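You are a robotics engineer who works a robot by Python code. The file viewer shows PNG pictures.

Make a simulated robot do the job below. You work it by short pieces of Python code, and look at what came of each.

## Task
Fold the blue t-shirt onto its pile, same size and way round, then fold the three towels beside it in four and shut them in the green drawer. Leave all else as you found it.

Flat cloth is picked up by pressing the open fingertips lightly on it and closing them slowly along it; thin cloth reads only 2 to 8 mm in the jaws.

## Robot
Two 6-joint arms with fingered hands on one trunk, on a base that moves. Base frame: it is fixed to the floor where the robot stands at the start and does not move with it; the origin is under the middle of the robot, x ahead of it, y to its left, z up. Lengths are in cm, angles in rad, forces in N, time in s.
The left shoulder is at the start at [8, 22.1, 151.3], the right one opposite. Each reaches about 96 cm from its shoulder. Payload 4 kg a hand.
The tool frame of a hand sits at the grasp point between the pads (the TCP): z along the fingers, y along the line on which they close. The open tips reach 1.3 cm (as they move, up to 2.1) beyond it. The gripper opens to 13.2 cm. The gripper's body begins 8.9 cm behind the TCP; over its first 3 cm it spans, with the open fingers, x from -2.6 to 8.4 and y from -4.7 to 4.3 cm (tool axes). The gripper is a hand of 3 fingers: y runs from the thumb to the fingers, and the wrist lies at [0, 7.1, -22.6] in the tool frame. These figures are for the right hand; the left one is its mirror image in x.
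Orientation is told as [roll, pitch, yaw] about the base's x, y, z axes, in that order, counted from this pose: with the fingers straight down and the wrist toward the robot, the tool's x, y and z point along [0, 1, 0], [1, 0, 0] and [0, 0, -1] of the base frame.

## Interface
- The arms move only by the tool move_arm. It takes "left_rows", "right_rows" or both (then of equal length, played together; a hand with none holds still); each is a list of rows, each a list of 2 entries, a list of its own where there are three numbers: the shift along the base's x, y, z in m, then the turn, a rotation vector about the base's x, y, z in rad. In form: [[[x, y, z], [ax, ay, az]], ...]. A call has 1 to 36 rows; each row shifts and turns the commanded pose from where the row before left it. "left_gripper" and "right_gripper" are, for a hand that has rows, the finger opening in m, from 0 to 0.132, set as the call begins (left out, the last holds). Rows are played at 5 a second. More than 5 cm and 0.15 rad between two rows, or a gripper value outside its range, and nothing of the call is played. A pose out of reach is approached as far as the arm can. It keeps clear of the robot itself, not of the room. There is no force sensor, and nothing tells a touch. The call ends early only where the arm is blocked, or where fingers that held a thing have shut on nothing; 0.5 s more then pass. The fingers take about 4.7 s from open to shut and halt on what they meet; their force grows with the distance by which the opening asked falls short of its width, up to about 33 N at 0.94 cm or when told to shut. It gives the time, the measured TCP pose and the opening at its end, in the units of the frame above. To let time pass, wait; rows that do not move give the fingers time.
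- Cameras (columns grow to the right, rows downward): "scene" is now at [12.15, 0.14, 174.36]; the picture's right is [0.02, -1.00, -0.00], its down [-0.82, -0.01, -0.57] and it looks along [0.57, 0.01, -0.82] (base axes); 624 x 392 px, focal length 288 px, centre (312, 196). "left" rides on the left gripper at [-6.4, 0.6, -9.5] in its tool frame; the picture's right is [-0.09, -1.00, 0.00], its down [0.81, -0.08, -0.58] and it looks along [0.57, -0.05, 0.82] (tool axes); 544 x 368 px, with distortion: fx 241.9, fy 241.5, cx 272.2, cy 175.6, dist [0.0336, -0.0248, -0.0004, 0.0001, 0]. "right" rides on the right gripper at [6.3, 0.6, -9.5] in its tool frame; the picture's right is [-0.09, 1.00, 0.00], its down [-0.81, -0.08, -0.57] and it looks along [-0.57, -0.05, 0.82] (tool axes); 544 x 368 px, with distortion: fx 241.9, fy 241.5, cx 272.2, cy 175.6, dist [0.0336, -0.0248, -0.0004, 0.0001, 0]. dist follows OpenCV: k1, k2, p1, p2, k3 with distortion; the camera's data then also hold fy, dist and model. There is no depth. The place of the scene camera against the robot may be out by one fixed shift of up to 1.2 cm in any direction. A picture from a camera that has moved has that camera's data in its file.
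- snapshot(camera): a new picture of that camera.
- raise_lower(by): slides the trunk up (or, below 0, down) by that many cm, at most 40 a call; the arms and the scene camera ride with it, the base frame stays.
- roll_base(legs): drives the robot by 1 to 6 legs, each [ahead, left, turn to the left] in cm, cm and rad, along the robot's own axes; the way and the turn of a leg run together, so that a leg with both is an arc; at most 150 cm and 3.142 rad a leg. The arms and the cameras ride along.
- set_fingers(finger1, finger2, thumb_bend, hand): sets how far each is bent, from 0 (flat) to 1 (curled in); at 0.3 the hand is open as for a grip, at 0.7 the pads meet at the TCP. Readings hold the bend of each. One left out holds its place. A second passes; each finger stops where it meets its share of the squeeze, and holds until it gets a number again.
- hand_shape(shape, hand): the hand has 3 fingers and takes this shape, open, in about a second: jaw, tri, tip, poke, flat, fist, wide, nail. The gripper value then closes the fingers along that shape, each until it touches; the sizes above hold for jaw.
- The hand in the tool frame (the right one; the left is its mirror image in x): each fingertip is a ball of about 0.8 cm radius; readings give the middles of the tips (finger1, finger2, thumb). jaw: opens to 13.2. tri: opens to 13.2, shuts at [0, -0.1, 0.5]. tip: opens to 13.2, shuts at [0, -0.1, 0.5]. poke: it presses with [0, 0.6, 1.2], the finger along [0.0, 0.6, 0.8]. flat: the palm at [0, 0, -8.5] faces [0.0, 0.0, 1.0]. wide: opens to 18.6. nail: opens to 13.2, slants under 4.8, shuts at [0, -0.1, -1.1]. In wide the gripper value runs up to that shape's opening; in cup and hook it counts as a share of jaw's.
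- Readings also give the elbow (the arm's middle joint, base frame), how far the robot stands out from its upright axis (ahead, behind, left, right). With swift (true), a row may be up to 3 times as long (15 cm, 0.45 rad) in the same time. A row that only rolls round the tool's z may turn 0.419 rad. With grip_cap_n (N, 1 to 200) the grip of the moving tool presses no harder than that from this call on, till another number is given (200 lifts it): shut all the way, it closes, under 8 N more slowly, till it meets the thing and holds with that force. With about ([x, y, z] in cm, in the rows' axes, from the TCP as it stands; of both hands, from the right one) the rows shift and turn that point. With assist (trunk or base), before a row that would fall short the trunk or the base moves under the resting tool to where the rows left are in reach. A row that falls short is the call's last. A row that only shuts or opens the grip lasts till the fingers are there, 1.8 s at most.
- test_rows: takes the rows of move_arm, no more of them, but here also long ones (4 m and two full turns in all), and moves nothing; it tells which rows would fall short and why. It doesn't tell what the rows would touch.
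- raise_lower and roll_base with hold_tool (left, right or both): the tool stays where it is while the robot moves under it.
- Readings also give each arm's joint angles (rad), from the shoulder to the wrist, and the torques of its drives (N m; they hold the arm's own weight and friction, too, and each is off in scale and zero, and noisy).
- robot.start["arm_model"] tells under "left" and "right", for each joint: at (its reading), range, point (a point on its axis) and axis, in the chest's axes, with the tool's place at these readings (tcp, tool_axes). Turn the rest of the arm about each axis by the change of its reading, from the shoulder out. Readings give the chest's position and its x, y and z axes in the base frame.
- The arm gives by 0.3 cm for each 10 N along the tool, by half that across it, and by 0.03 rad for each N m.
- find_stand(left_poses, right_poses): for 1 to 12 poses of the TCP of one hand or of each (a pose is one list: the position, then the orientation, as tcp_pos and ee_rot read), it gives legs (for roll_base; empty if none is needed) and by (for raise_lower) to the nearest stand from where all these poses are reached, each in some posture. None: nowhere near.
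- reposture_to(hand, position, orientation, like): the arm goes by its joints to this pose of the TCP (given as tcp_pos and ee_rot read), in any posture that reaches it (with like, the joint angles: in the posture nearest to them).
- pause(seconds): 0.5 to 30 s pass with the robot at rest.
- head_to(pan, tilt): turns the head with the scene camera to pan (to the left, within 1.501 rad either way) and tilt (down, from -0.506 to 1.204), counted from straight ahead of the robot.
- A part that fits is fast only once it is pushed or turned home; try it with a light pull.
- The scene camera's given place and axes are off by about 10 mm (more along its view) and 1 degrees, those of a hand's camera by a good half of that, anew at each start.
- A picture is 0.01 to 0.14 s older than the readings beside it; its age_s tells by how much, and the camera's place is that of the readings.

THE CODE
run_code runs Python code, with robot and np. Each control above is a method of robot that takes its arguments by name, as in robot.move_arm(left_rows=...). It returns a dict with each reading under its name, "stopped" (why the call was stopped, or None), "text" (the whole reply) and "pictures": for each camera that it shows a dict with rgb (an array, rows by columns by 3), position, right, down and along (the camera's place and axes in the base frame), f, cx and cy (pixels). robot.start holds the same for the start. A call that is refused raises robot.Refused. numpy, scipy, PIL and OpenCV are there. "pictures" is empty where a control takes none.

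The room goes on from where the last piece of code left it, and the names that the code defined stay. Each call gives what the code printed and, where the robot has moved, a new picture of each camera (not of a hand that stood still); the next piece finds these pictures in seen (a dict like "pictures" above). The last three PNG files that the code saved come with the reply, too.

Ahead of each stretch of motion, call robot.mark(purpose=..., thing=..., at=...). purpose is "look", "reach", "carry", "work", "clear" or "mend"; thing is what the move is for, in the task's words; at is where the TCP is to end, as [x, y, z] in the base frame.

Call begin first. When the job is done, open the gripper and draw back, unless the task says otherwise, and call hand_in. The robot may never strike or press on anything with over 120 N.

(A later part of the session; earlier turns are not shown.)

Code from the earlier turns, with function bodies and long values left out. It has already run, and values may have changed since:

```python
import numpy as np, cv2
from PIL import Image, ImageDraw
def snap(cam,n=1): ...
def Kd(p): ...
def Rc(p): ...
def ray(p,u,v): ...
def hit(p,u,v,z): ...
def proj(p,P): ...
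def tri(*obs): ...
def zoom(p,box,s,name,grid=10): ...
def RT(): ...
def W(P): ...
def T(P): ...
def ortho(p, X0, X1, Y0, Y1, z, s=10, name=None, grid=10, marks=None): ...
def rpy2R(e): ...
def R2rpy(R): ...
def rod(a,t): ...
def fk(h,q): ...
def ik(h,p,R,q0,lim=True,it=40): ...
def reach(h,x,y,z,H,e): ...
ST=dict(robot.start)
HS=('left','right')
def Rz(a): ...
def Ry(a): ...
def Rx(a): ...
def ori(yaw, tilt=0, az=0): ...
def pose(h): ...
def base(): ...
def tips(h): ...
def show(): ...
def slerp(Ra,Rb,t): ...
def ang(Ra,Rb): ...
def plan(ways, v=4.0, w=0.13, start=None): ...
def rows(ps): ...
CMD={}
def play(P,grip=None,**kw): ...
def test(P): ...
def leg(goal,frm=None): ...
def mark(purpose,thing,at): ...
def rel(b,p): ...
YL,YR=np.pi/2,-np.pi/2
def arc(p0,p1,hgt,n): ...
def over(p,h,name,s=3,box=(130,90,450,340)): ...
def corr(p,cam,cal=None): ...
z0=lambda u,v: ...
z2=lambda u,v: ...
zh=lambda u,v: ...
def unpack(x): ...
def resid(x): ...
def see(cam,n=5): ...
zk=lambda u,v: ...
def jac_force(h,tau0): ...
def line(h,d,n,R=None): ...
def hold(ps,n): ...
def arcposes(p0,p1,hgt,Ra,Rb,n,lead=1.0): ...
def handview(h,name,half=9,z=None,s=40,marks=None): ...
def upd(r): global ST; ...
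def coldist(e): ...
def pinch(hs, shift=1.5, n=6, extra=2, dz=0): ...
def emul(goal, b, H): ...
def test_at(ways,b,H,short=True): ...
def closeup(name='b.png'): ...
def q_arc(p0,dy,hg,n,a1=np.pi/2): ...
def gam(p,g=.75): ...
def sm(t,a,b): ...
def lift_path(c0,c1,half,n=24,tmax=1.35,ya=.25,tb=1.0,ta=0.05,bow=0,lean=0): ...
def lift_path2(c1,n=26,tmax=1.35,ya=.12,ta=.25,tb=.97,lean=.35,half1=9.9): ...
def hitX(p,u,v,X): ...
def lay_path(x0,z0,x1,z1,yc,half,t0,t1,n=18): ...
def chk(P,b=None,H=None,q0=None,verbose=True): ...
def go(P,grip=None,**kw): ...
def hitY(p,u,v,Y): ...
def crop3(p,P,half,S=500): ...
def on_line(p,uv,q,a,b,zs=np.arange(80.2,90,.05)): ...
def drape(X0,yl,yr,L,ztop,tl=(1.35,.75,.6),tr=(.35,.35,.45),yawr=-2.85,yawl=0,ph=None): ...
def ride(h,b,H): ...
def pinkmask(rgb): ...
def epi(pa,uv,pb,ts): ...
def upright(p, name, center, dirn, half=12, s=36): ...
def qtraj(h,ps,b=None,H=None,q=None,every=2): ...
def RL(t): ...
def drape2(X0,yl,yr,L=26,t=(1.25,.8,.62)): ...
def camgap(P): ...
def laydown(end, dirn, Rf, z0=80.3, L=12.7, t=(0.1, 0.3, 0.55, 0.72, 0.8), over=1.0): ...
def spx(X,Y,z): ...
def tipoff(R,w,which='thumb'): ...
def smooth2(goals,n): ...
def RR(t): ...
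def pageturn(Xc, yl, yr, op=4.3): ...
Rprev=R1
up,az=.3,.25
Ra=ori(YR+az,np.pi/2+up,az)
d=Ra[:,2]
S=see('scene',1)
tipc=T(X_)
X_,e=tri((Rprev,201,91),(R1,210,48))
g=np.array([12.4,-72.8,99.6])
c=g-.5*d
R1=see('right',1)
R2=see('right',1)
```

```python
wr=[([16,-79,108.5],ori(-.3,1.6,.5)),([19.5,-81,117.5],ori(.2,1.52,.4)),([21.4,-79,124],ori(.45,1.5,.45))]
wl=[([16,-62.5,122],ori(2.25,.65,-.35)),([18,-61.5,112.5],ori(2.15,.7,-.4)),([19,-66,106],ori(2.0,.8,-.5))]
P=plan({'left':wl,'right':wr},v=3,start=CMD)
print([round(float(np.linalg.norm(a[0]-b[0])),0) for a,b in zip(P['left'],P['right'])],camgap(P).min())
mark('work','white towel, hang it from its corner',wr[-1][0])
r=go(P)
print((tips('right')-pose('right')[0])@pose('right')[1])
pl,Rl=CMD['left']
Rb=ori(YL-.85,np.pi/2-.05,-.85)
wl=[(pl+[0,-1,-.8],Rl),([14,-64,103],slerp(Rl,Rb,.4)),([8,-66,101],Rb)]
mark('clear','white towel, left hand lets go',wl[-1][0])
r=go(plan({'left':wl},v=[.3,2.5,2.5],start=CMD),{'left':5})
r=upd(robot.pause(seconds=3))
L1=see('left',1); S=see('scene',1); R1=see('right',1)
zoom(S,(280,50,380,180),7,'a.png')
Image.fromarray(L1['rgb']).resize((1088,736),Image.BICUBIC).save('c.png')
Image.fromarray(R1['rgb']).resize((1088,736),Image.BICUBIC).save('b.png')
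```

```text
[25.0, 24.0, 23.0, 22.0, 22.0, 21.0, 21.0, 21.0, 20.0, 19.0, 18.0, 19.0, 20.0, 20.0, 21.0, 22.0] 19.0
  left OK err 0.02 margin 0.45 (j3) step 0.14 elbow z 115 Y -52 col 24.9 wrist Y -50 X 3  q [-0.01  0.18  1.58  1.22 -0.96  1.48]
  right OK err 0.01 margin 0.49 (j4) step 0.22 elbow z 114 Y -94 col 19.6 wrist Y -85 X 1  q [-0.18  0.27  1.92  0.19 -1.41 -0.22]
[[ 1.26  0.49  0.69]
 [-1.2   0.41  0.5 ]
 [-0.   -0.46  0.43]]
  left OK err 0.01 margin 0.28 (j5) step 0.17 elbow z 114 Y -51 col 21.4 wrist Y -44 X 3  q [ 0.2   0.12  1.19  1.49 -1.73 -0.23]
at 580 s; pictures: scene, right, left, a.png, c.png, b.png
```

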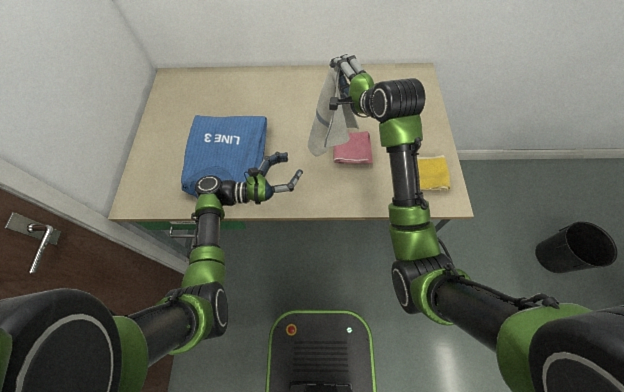

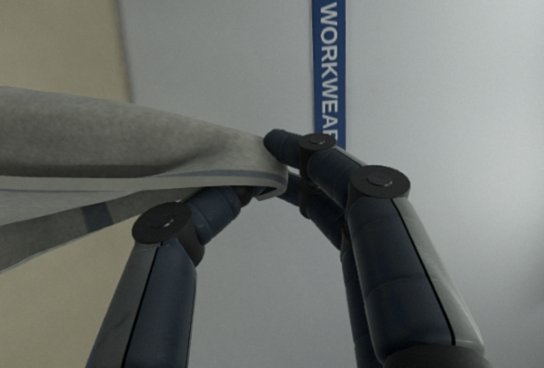

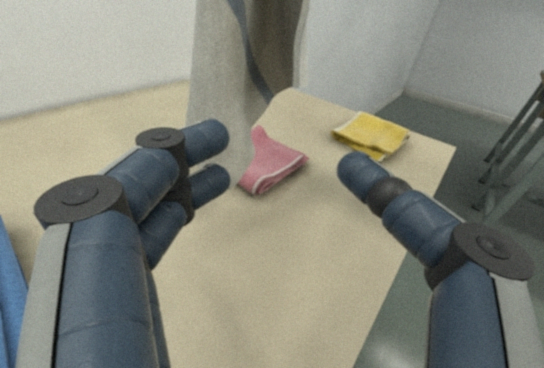

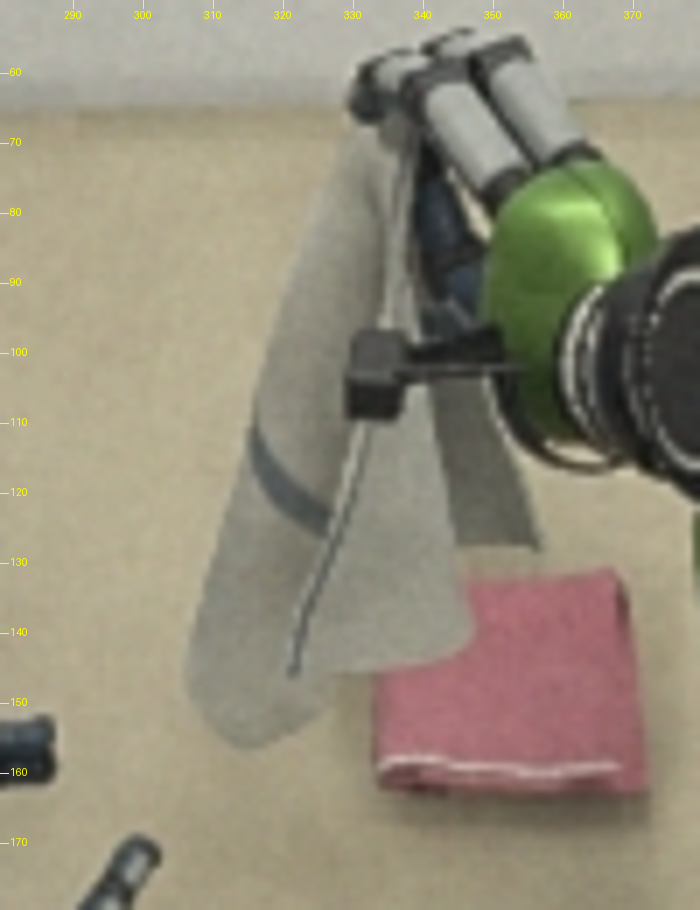

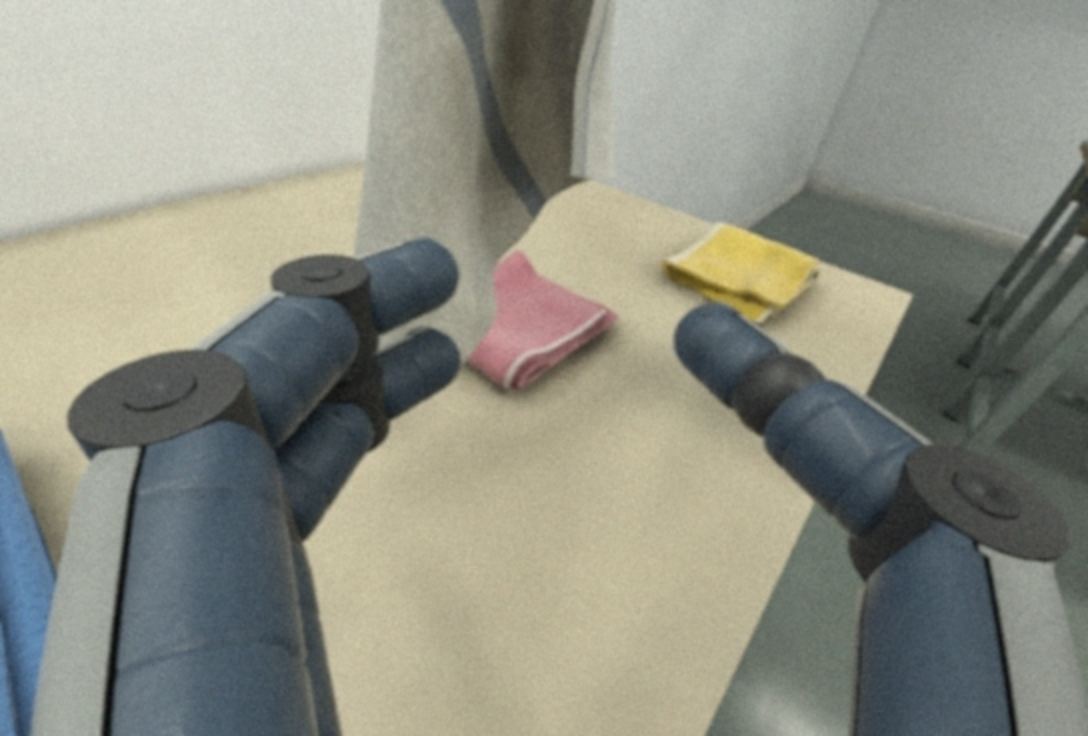

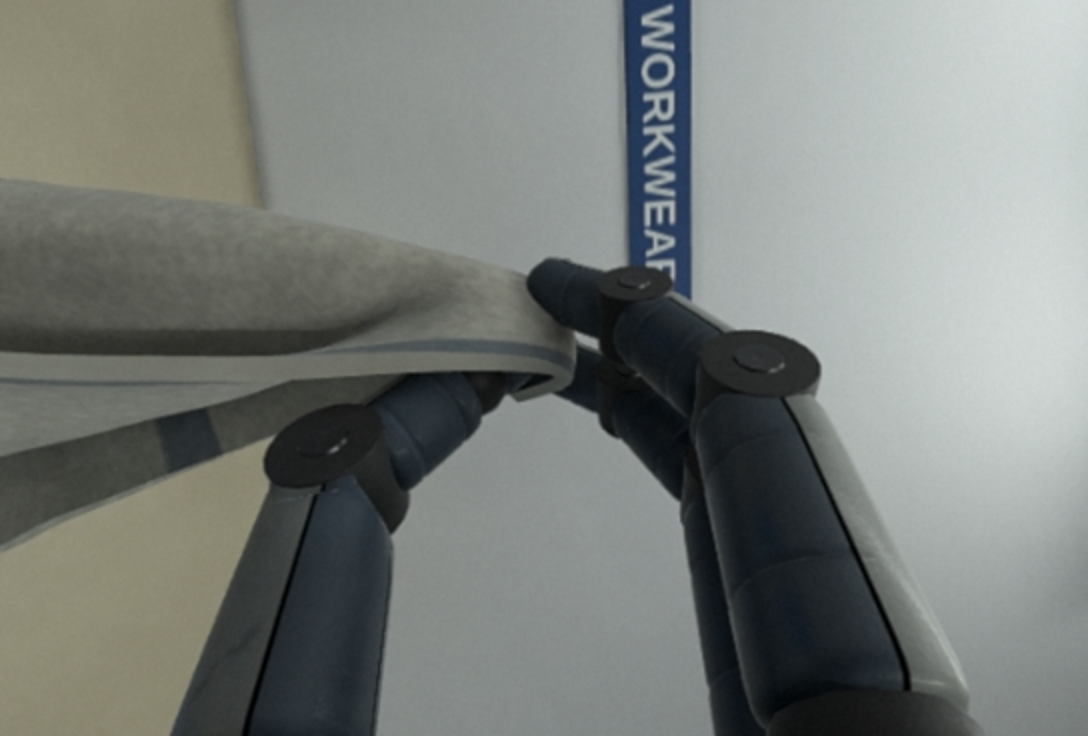

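```python
X_,e=tri((L1,287.5,88),(S,321,146)); B=T(X_); print(B,e)
X_,e=tri((L1,307,88),(S,346,142)); print(T(X_),e)
azl=-1.05; Rb=ori(YL+azl,np.pi/2,azl); d=Rb[:,2]
g=B+d*2.0+np.array([.1,-.25,2.1]); c=g-.5*d; print(g)
chk(plan({'left':[(c-d*7,Rb),(c+d*.5,Rb)]},v=1.5,w=.07,start=CMD))
mark('reach','white towel, second corner',c)
r=go(plan({'left':[(c-d*7,Rb)]},v=2,w=.08,start=CMD),{'left':4})
La=see('left',1); S=see('scene',1)
Image.fromarray(La['rgb']).resize((1088,736),Image.BICUBIC).save('c.png'); zoom(S,(285,85,365,170),10,'a.png')
```

```text
[ 14.78 -75.16 101.01] [0.14, 0.14]
[ 17.8  -83.08  98.64] [0.06, 0.06]
[ 15.88 -77.15 103.11]
  left OK err 0.01 margin 0.18 (j5) step 0.08 elbow z 114 Y -50 col 23.8 wrist Y -44 X 11  q [-0.03  0.55  0.58  1.51 -1.7  -0.44]
  left OK err 0.01 margin 0.18 (j5) step 0.10 elbow z 114 Y -50 col 23.8 wrist Y -44 X 7  q [ 0.1   0.38  0.86  1.48 -1.83 -0.34]
at 585 s; pictures: scene, left, c.png, a.png
```

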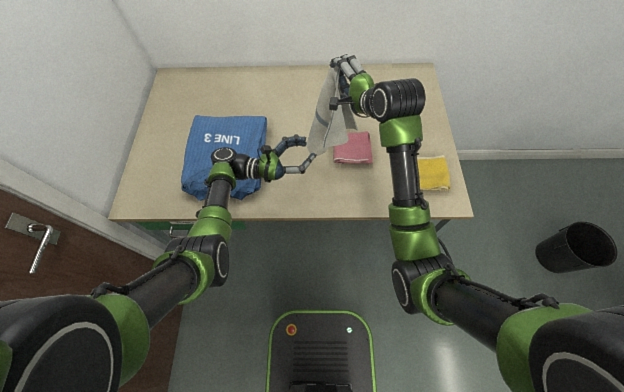

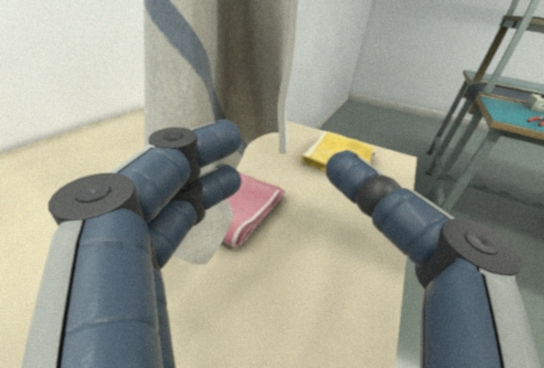

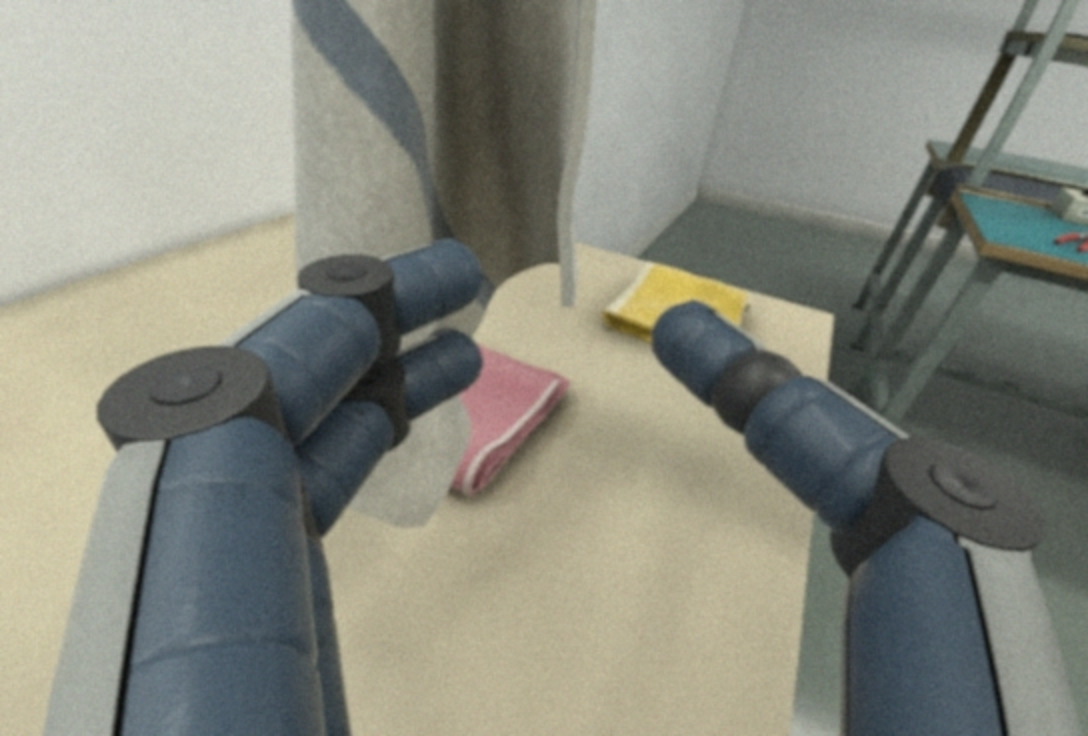

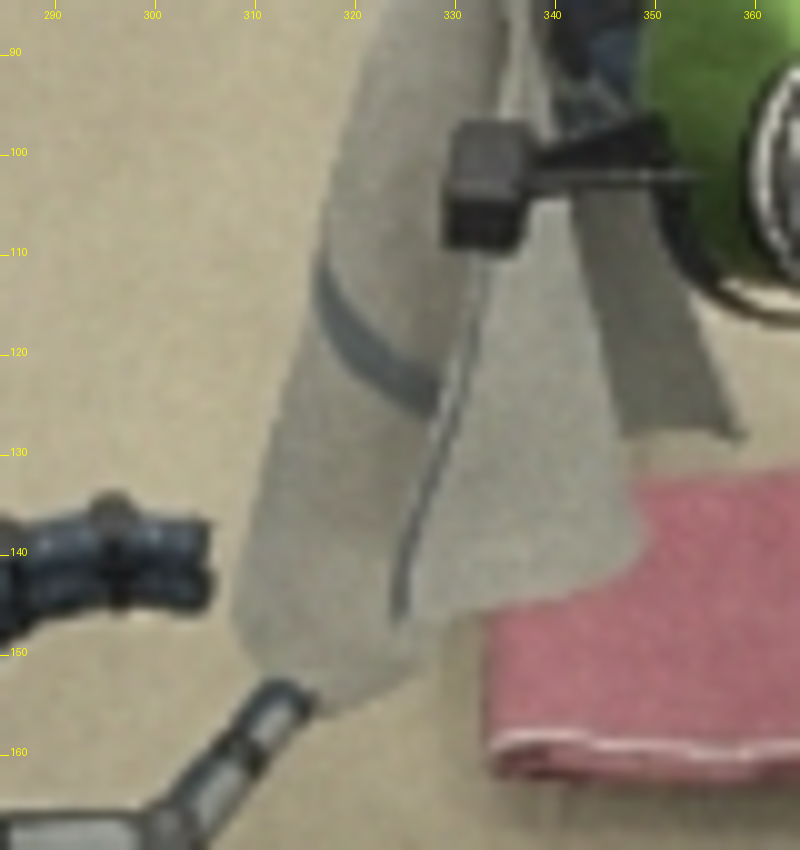

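```python
X_,e=tri((La,284,153),(S,324.3,146.5)); B2=T(X_); print(B2,e)
Bm=(B+2*B2)/3
g=Bm+d*2.0+np.array([.05,-.2,2.1]); c=g-.5*d; print(g)
r=go(plan({'left':[(c-d*3,Rb),(c,Rb)]},v=[1.6,1],start=CMD),{'left':3})
Lb=see('left',1)
r=play({'left':hold([CMD['left']],7)},{'left':0})
print(ST['left_width'],(tips('left')-pose('left')[0])@pose('left')[1])
Lc=see('left',1)
Image.fromarray(np.hstack([Lb['rgb'],Lc['rgb']])).resize((1632,552),Image.BICUBIC).save('b.png')
```

```text
[ 14.79 -76.22 100.53] [0.01, 0.01]
[ 15.83 -77.8  102.79]
  left OK err 0.02 margin 0.18 (j5) step 0.05 elbow z 118 Y -51 col 32.1 wrist Y -48 X 10  q [-0.04  0.54  0.58  1.51 -1.7  -0.45]
0.0 [[-1.14  0.57  0.56]
 [ 1.2   0.41  0.59]
 [ 0.03 -1.05  0.54]]
at 592 s; pictures: scene, left, b.png
```

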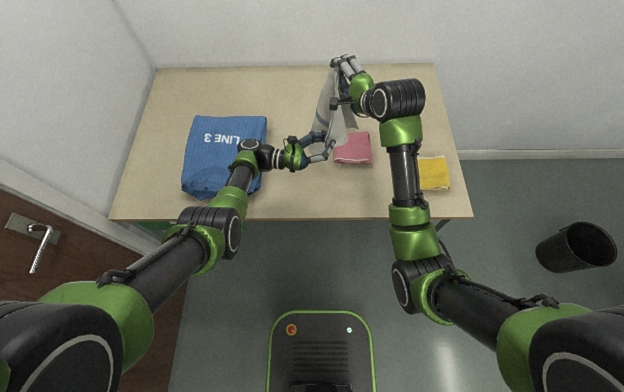

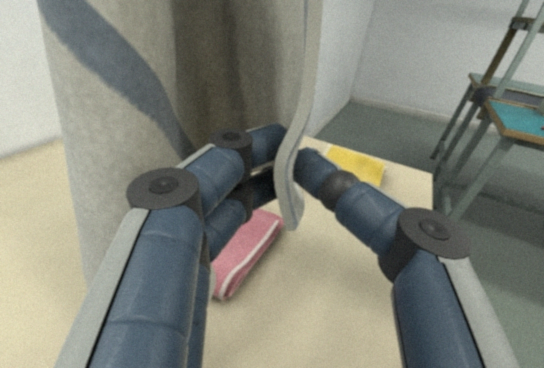

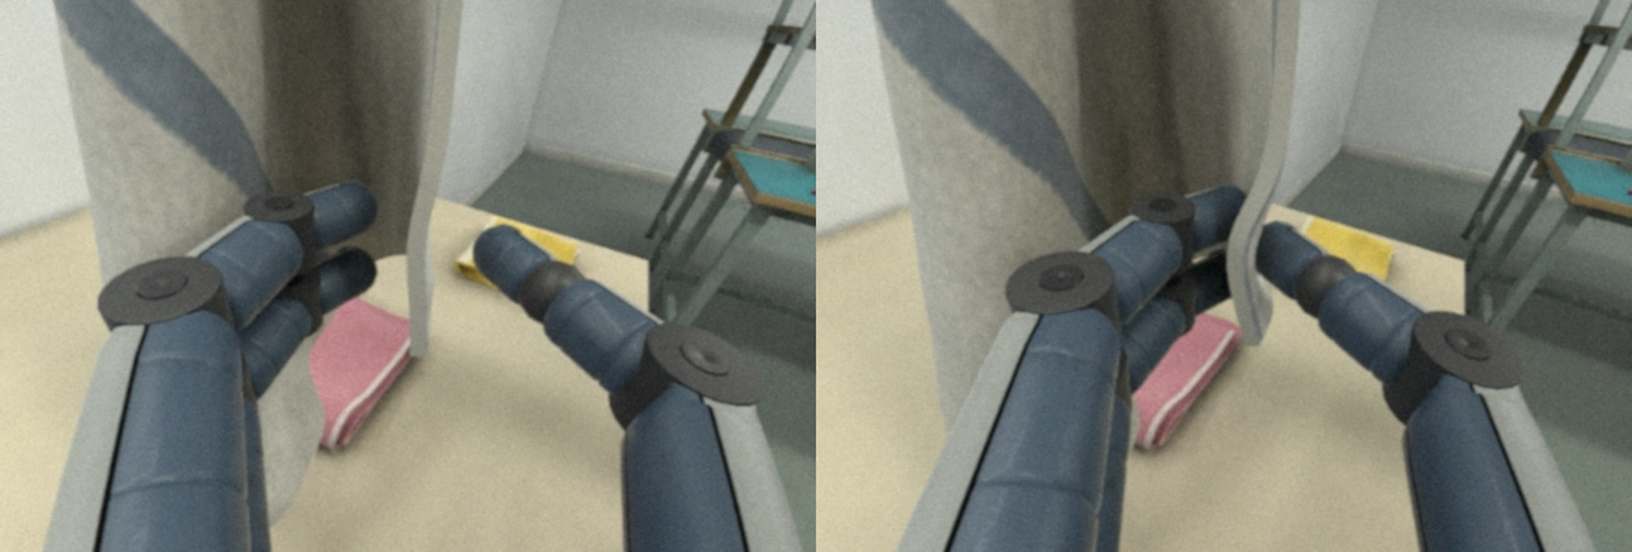

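```python
def RR(t): return ori(0,t)@Ry(-.2)
yl,yr=-62.2,-85.8
w1,w2=drape2(4.5,yl,yr)
for h in HS: w1[h][-1]=([21.5,w1[h][-1][0][1],90.9],w1[h][-1][1])
pre={'left':[([15.5,-69.5,105.5],slerp(Rb,RL(1.4),.4)),([10.5,-63.5,111],slerp(Rb,RL(1.4),.8)),([3.5,yl,111.5],RL(1.33))],
     'right':[([18,-82.5,121.5],slerp(CMD['right'][1],RR(1.4),.4)),([11,-85,116],slerp(CMD['right'][1],RR(1.4),.8)),([3.5,yr,111.5],RR(1.33))]}
P=plan({h:pre[h]+w1[h]+w2[h] for h in HS},v=2.5,start=CMD); rr=chk(P); print(camgap(P).min())
print([round(float(np.linalg.norm(a[0]-b[0])),1) for a,b in zip(P['left'],P['right'])][:20])
assert rr['left'][5] and rr['right'][5]
P=plan({h:pre[h]+w1[h][:1] for h in HS},v=[2.2,2.2,2.2,1.5],w=.11,start=CMD)
mark('work','white towel, spread between both hands',w1['left'][0][0])
r=go(P); show()
S=see('scene',1); L1=see('left',1); R1=see('right',1)
zoom(S,(220,100,420,260),5,'a.png')
Image.fromarray(np.hstack([L1['rgb'],R1['rgb']])).resize((1632,552),Image.BICUBIC).save('b.png')
```

```text
left OK err 0.02 margin 0.27 (j3) step 0.26 elbow z 113 Y -49 col 13.2 wrist Y -51 X 10  q [-0.18  0.1   1.32  0.11 -1.49  0.09]
  right OK err 0.02 margin 0.35 (j3) step 0.17 elbow z 113 Y -91 col 15.1 wrist Y -81 X 10  q [-0.36  0.17  1.22 -0.11 -1.53  0.49]
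10.5
[22.1, 21.3, 20.8, 20.4, 20.3, 20.4, 20.8, 20.3, 20.2, 20.2, 20.6, 21.2, 22.1, 22.3, 22.7, 23.1, 23.6, 23.6, 23.6, 23.6]
  left OK err 0.01 margin 0.27 (j3) step 0.23 elbow z 113 Y -49 col 13.3 wrist Y -51 X 10  q [-0.33 -0.42  2.3  -0.08 -1.33  0.23]
  right OK err 0.00 margin 0.35 (j3) step 0.06 elbow z 113 Y -94 col 15.2 wrist Y -81 X 1  q [-0.62 -0.3   2.21 -0.43 -1.55  0.72]
left [ -1.6  -62.24 108.5 ] rpy [-0.12 -1.25  0.  ] w 0.0 q [-0.34 -0.42  2.31 -0.09 -1.34  0.24]
right [ -1.44 -85.73 108.28] rpy [-0.19 -1.25 -0.01] w 0.0 q [-0.63 -0.3   2.22 -0.43 -1.55  0.72]
base [-49.33 -74.4   -0.  ] H 151.0 t 597.3
at 600 s; pictures: scene, right, left, a.png, b.png
```

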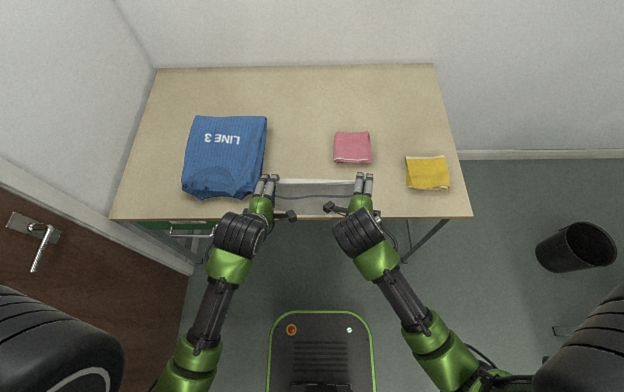

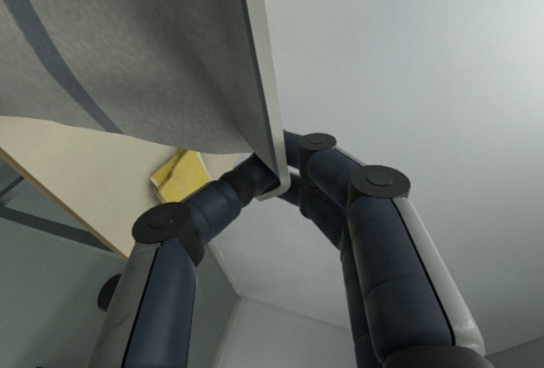

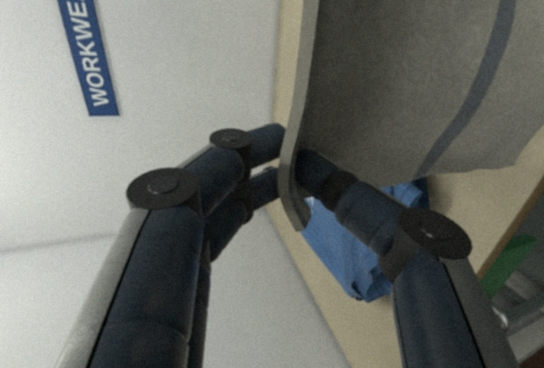

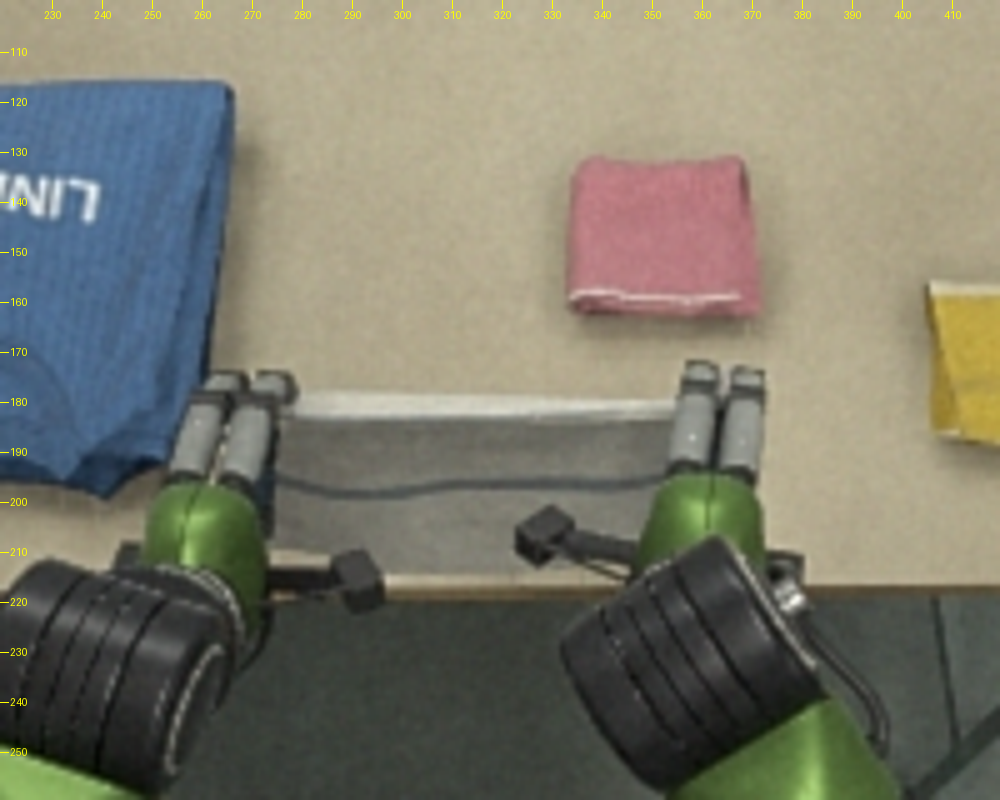

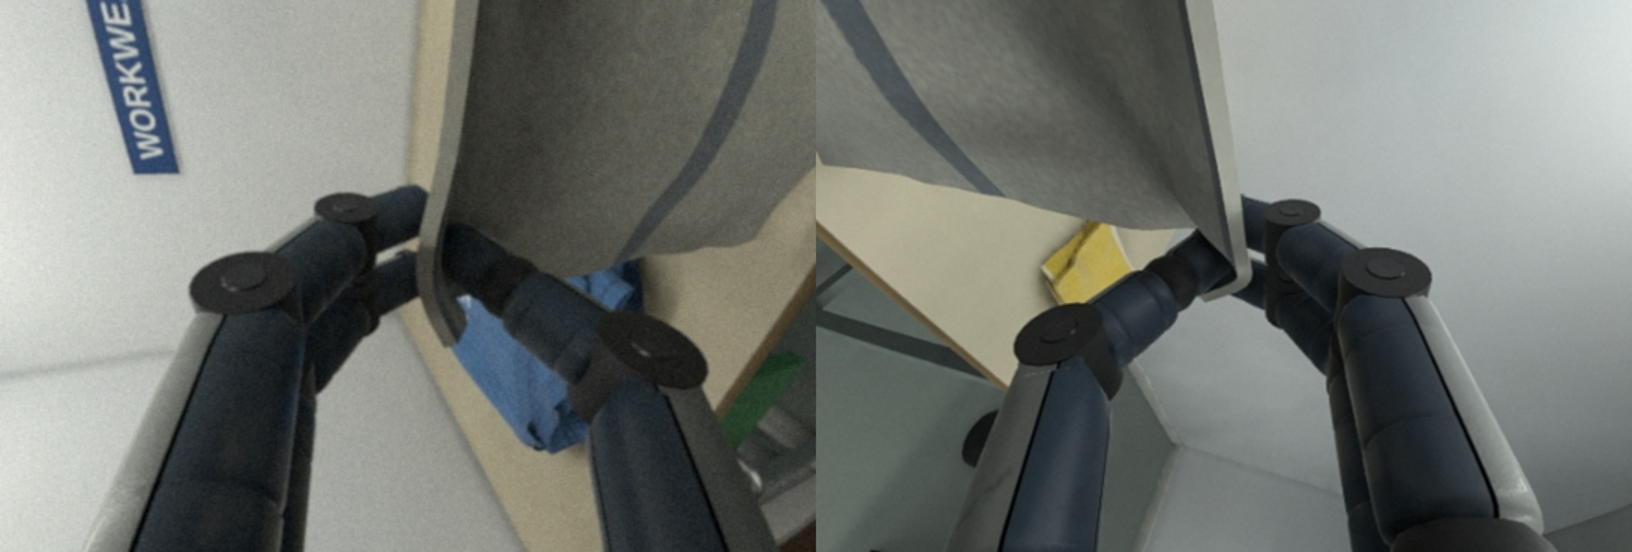

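```python
P=plan({h:w1[h][1:] for h in HS},v=[1.6,2,2.2,2.2],w=.1,start=CMD)
mark('work','white towel, first fold',w1['left'][-1][0])
r=go(P); show()
S=see('scene',3); L1=see('left',1); R1=see('right',1)
ortho(S,-4,38,-97,-51,80.6,18,'a.png',5)
Image.fromarray(np.hstack([L1['rgb'],R1['rgb']])).resize((1632,552),Image.BICUBIC).save('b.png')
```

```text
left OK err 0.00 margin 0.27 (j3) step 0.12 elbow z 113 Y -49 col 13.2 wrist Y -60 X 10  q [-0.14  0.41  1.08  0.08 -1.38  0.05]
  right OK err 0.00 margin 0.35 (j3) step 0.14 elbow z 113 Y -91 col 15.1 wrist Y -81 X 10  q [-0.28  0.48  0.96 -0.17 -1.4   0.45]
left [ 21.34 -62.26  91.04] rpy [-0.11 -0.8  -0.  ] w 0.0 q [-0.14  0.39  1.12  0.07 -1.4   0.05]
right [ 21.45 -85.67  90.84] rpy [-0.2  -0.81 -0.  ] w 0.0 q [-0.29  0.46  0.99 -0.18 -1.41  0.46]
base [-49.32 -74.4   -0.  ] H 151.0 t 604.9
at 605 s; pictures: scene, right, left, a.png, b.png
```

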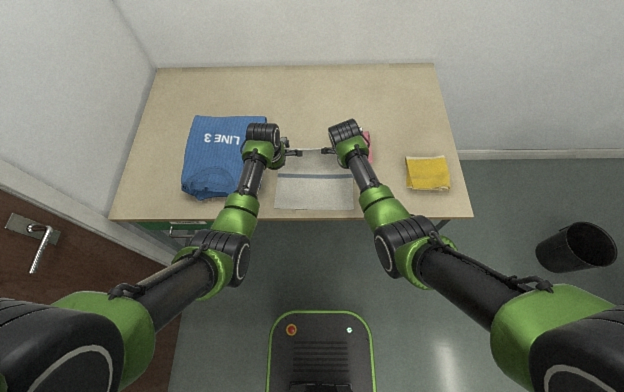

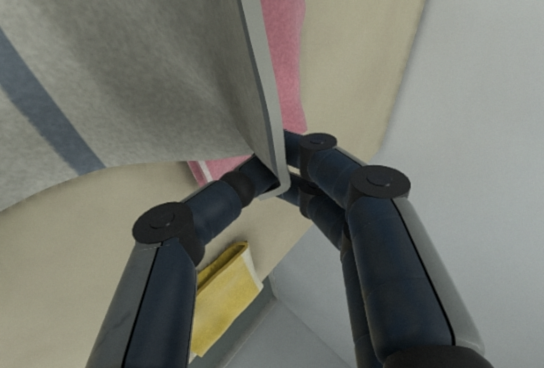

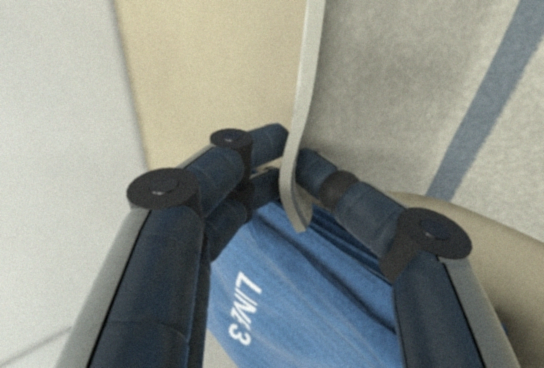

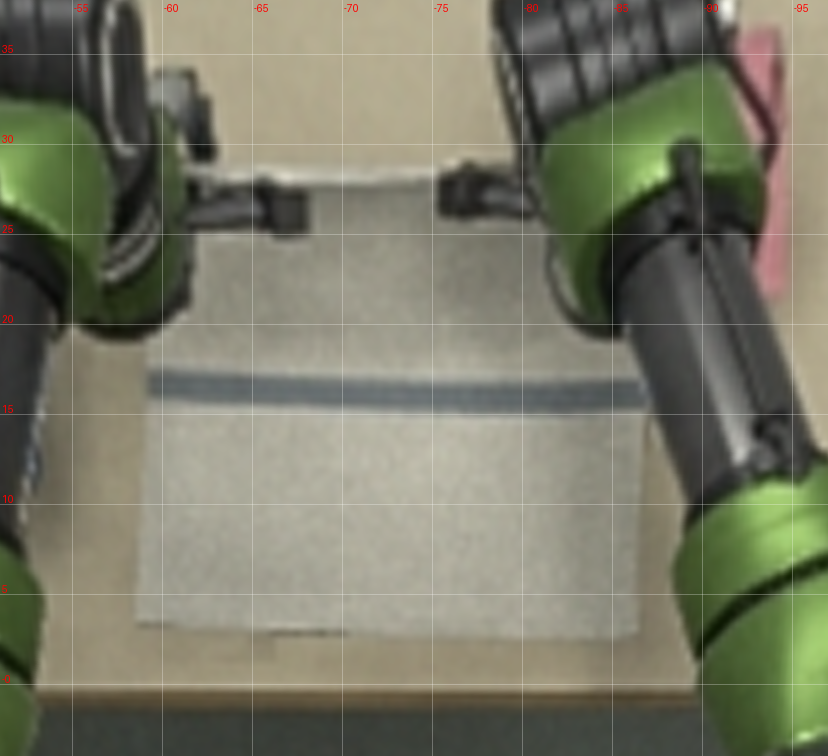

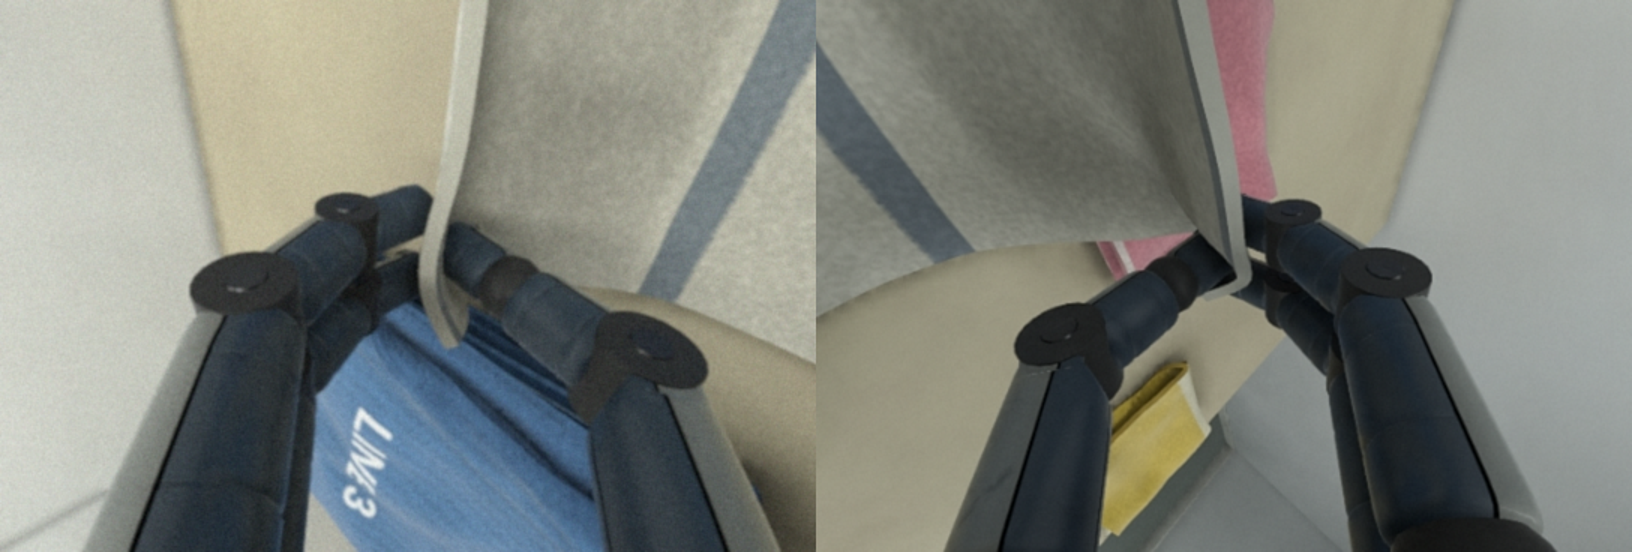

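```python
wl=[([16.4,-61.8,90.7],RL(.76)),([11.6,-61.4,89.2],RL(.72)),([8.1,-61.0,86.5],RL(.67)),([6.0,-60.85,83.3],RL(.62))]
wr=[([15.6,-85.4,91.0],RR(.76)),([10.5,-85.0,89.6],RR(.72)),([6.8,-84.6,86.8],RR(.67)),([4.6,-84.45,83.3],RR(.62))]
mark('work','white towel, first fold',wl[-1][0])
r=go(plan({'left':wl,'right':wr},v=[2.3,2.3,2,1.2],start=CMD))
S=see('scene',3); L1=see('left',1); R1=see('right',1)
ortho(S,-4,30,-97,-51,80.9,18,'a.png',5)
Image.fromarray(np.hstack([L1['rgb'],R1['rgb']])).resize((1632,552),Image.BICUBIC).save('b.png')
```

```text
left OK err 0.01 margin 0.47 (j5) step 0.08 elbow z 114 Y -53 col 21.5 wrist Y -58 X 10  q [-0.14  0.09  1.34  0.1  -1.5   0.06]
  right OK err 0.02 margin 0.41 (j5) step 0.10 elbow z 114 Y -91 col 21.8 wrist Y -80 X 10  q [-0.4   0.14  1.27 -0.11 -1.56  0.53]
at 608 s; pictures: scene, right, left, a.png, b.png
```

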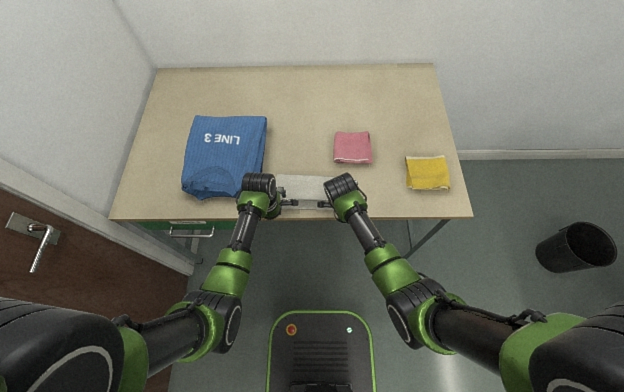

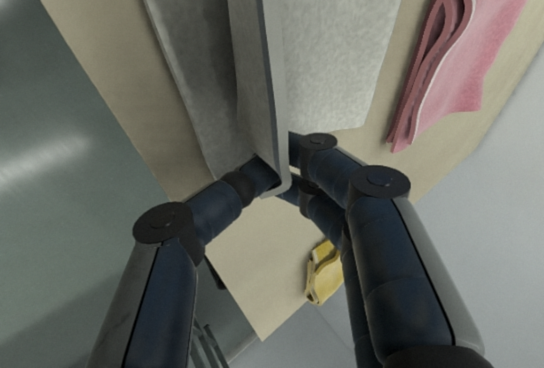

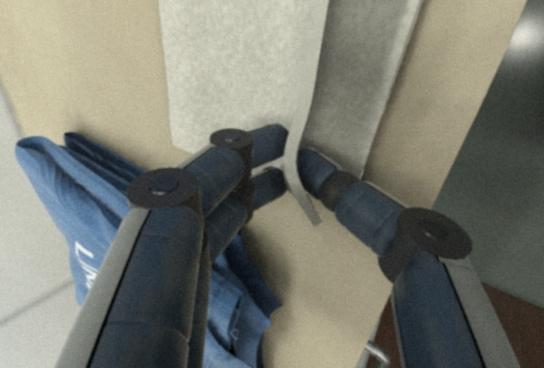

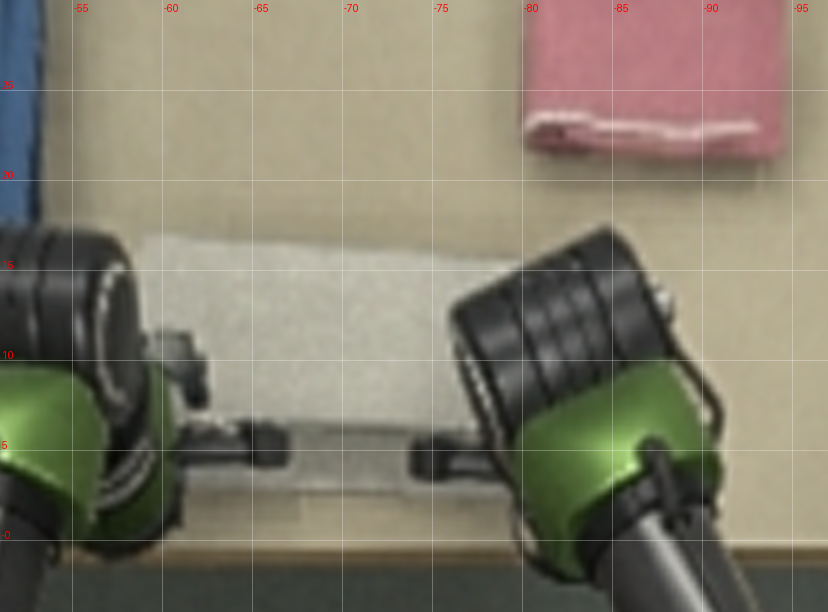

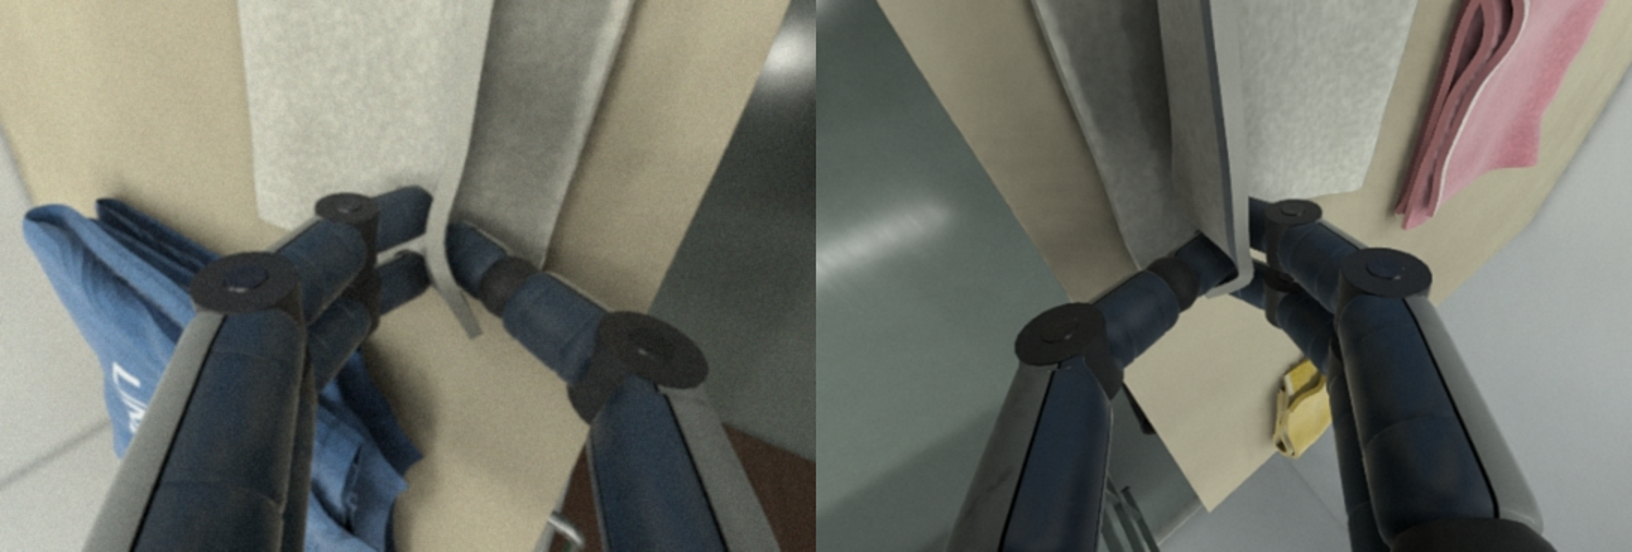

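```python
print('R fold',T(hit(R1,363,126,81.4)),T(hit(R1,399,2,81.4)),'R bottom',T(hit(R1,213,182,80.5)),T(hit(R1,146,2,80.5)))
print('L fold',T(hit(L1,172,145,81.4)),T(hit(L1,159,2,81.4)),'L bottom',T(hit(L1,365,176,80.5)),T(hit(L1,422,2,80.5)))
X_,e=tri((R1,363,126),(S,*np.ravel(proj(S,hit(R1,363,126,81.4)[None])))); 
for uv in ((270,2),(284,150)):
    print(uv); epi(R1,uv,S,(7,8,9,10,11))
```

```text
R fold [ 15.07 -87.97  81.4 ] [ 15.97 -79.84  81.4 ] R bottom [  2.38 -85.95  80.5 ] [  2.61 -77.28  80.5 ]
L fold [ 18.04 -58.23  81.4 ] [ 17.24 -67.89  81.4 ] L bottom [  2.89 -60.46  80.5 ] [  2.64 -67.77  80.5 ]
(270, 2)
    7 [  4.23 -77.12  85.1 ] [326.8 199.4]
    8 [  4.8  -77.31  84.3 ] [327.3 198.9]
    9 [  5.38 -77.51  83.5 ] [327.8 198.4]
    10 [  5.95 -77.71  82.71] [328.2 197.9]
    11 [  6.52 -77.91  81.91] [328.7 197.4]
(284, 150)
    7 [  3.36 -80.32  86.4 ] [336.6 200.1]
    8 [  3.8  -80.97  85.79] [338.5 199.6]
    9 [  4.25 -81.63  85.18] [340.3 199.2]
    10 [  4.7  -82.28  84.57] [342.  198.7]
    11 [  5.14 -82.94  83.96] [343.8 198.3]
at 608 s; pictures: none, as the robot has not moved
```

```python
wl=[([10,-61.1,88],RL(.7)),([15.5,-61.6,90.5],RL(.76)),([21.3,-62.0,90.9],RL(.8)),
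    ([16.2,-61.7,90.6],RL(.76)),([11.5,-61.3,89.1],RL(.72)),([8.0,-61.0,86.4],RL(.67)),([5.9,-60.85,83.3],RL(.62))]
wr=[([9.5,-84.7,87.8],RR(.7)),([15.3,-85.2,90.2],RR(.76)),([21.3,-85.6,90.9],RR(.8)),
    ([16,-85.3,90.0],RR(.76)),([11.4,-84.9,88.3],RR(.72)),([8.2,-84.6,85.9],RR(.67)),([6.3,-84.45,83.3],RR(.62))]
mark('mend','white towel, first fold',wl[-1][0])
P=plan({'left':wl,'right':wr},v=[2.2,2.2,2,2,2.3,2,1.2],start=CMD)
r=go(P)
S=see('scene',3); L1=see('left',1); R1=see('right',1)
ortho(S,-4,30,-97,-51,80.9,18,'a.png',5)
Image.fromarray(np.hstack([L1['rgb'],R1['rgb']])).resize((1632,552),Image.BICUBIC).save('b.png')
```

```text
left OK err 0.02 margin 0.47 (j5) step 0.07 elbow z 114 Y -53 col 21.4 wrist Y -58 X 10  q [-0.14  0.09  1.35  0.1  -1.5   0.06]
  right OK err 0.01 margin 0.43 (j5) step 0.07 elbow z 114 Y -91 col 21.8 wrist Y -80 X 10  q [-0.39  0.19  1.21 -0.11 -1.54  0.52]
at 613 s; pictures: scene, right, a.png, b.png
```

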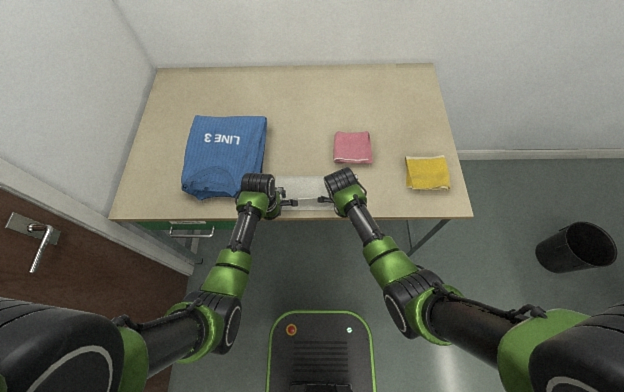

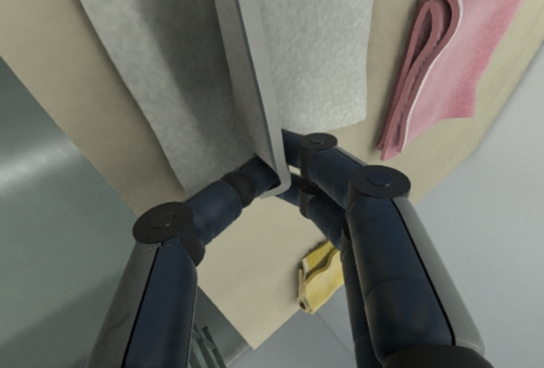

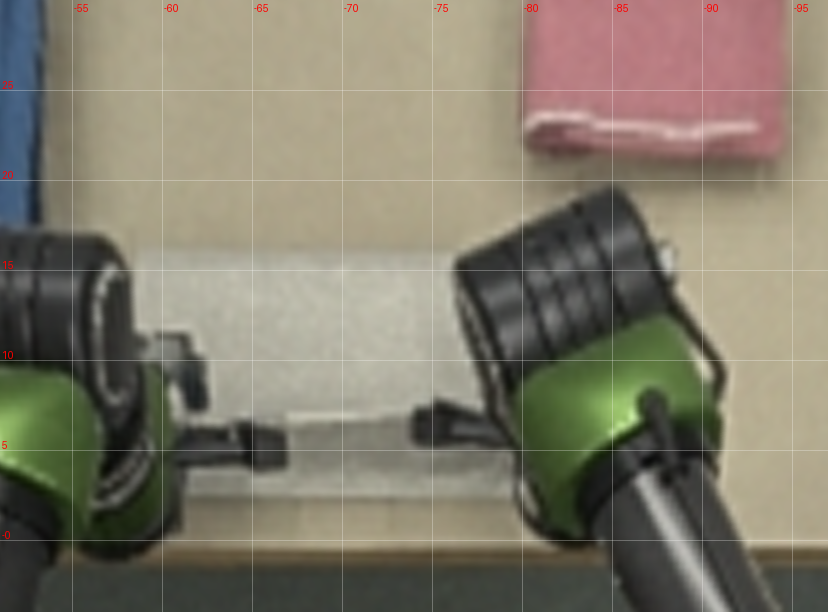

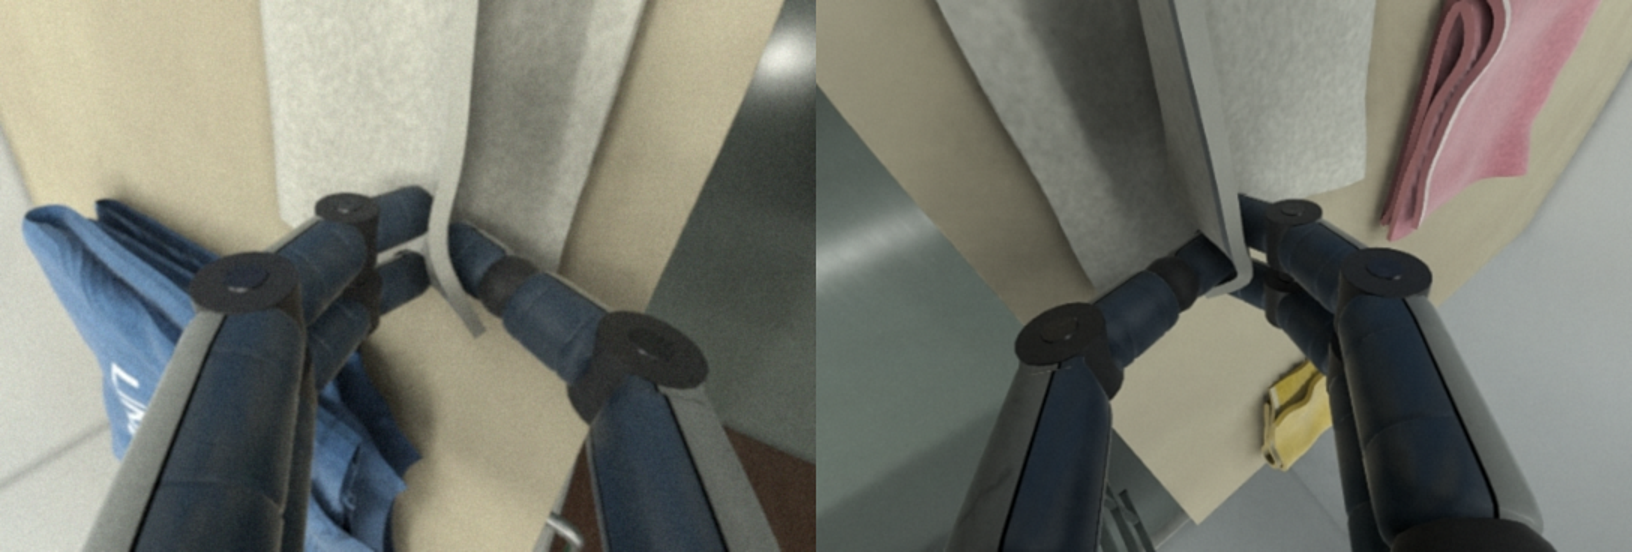

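```python
ws={}
for h in HS:
    p_,R_=CMD[h]; ws[h]=[(p_+[.2,0,.4],R_),(p_+[0,0,.8],R_),(p_+[-2,0,.9],R_),(p_+[-4.5,0,1.6],R_),(p_+[-5.5,0,5.5],R_)]
P=plan(ws,v=[.17,.2,.6,.8,1.6],start=CMD)
mark('clear','white towel',ws['left'][-1][0])
r=go(P,{'left':3,'right':3})
S=see('scene',3); L1=see('left',2); R1=see('right',2)
ortho(S,-4,30,-97,-51,80.9,18,'a.png',5)
Image.fromarray(np.hstack([L1['rgb'],R1['rgb']])).resize((1632,552),Image.BICUBIC).save('b.png')
```

```text
left OK err 0.01 margin 0.33 (j5) step 0.05 elbow z 113 Y -52 col 16.5 wrist Y -58 X -1  q [-0.17 -0.08  1.7   0.11 -1.68  0.1 ]
  right OK err 0.01 margin 0.26 (j5) step 0.06 elbow z 114 Y -92 col 18.4 wrist Y -80 X -1  q [-0.44  0.02  1.58 -0.1  -1.75  0.55]
at 617 s; pictures: scene, right, left, a.png, b.png
```

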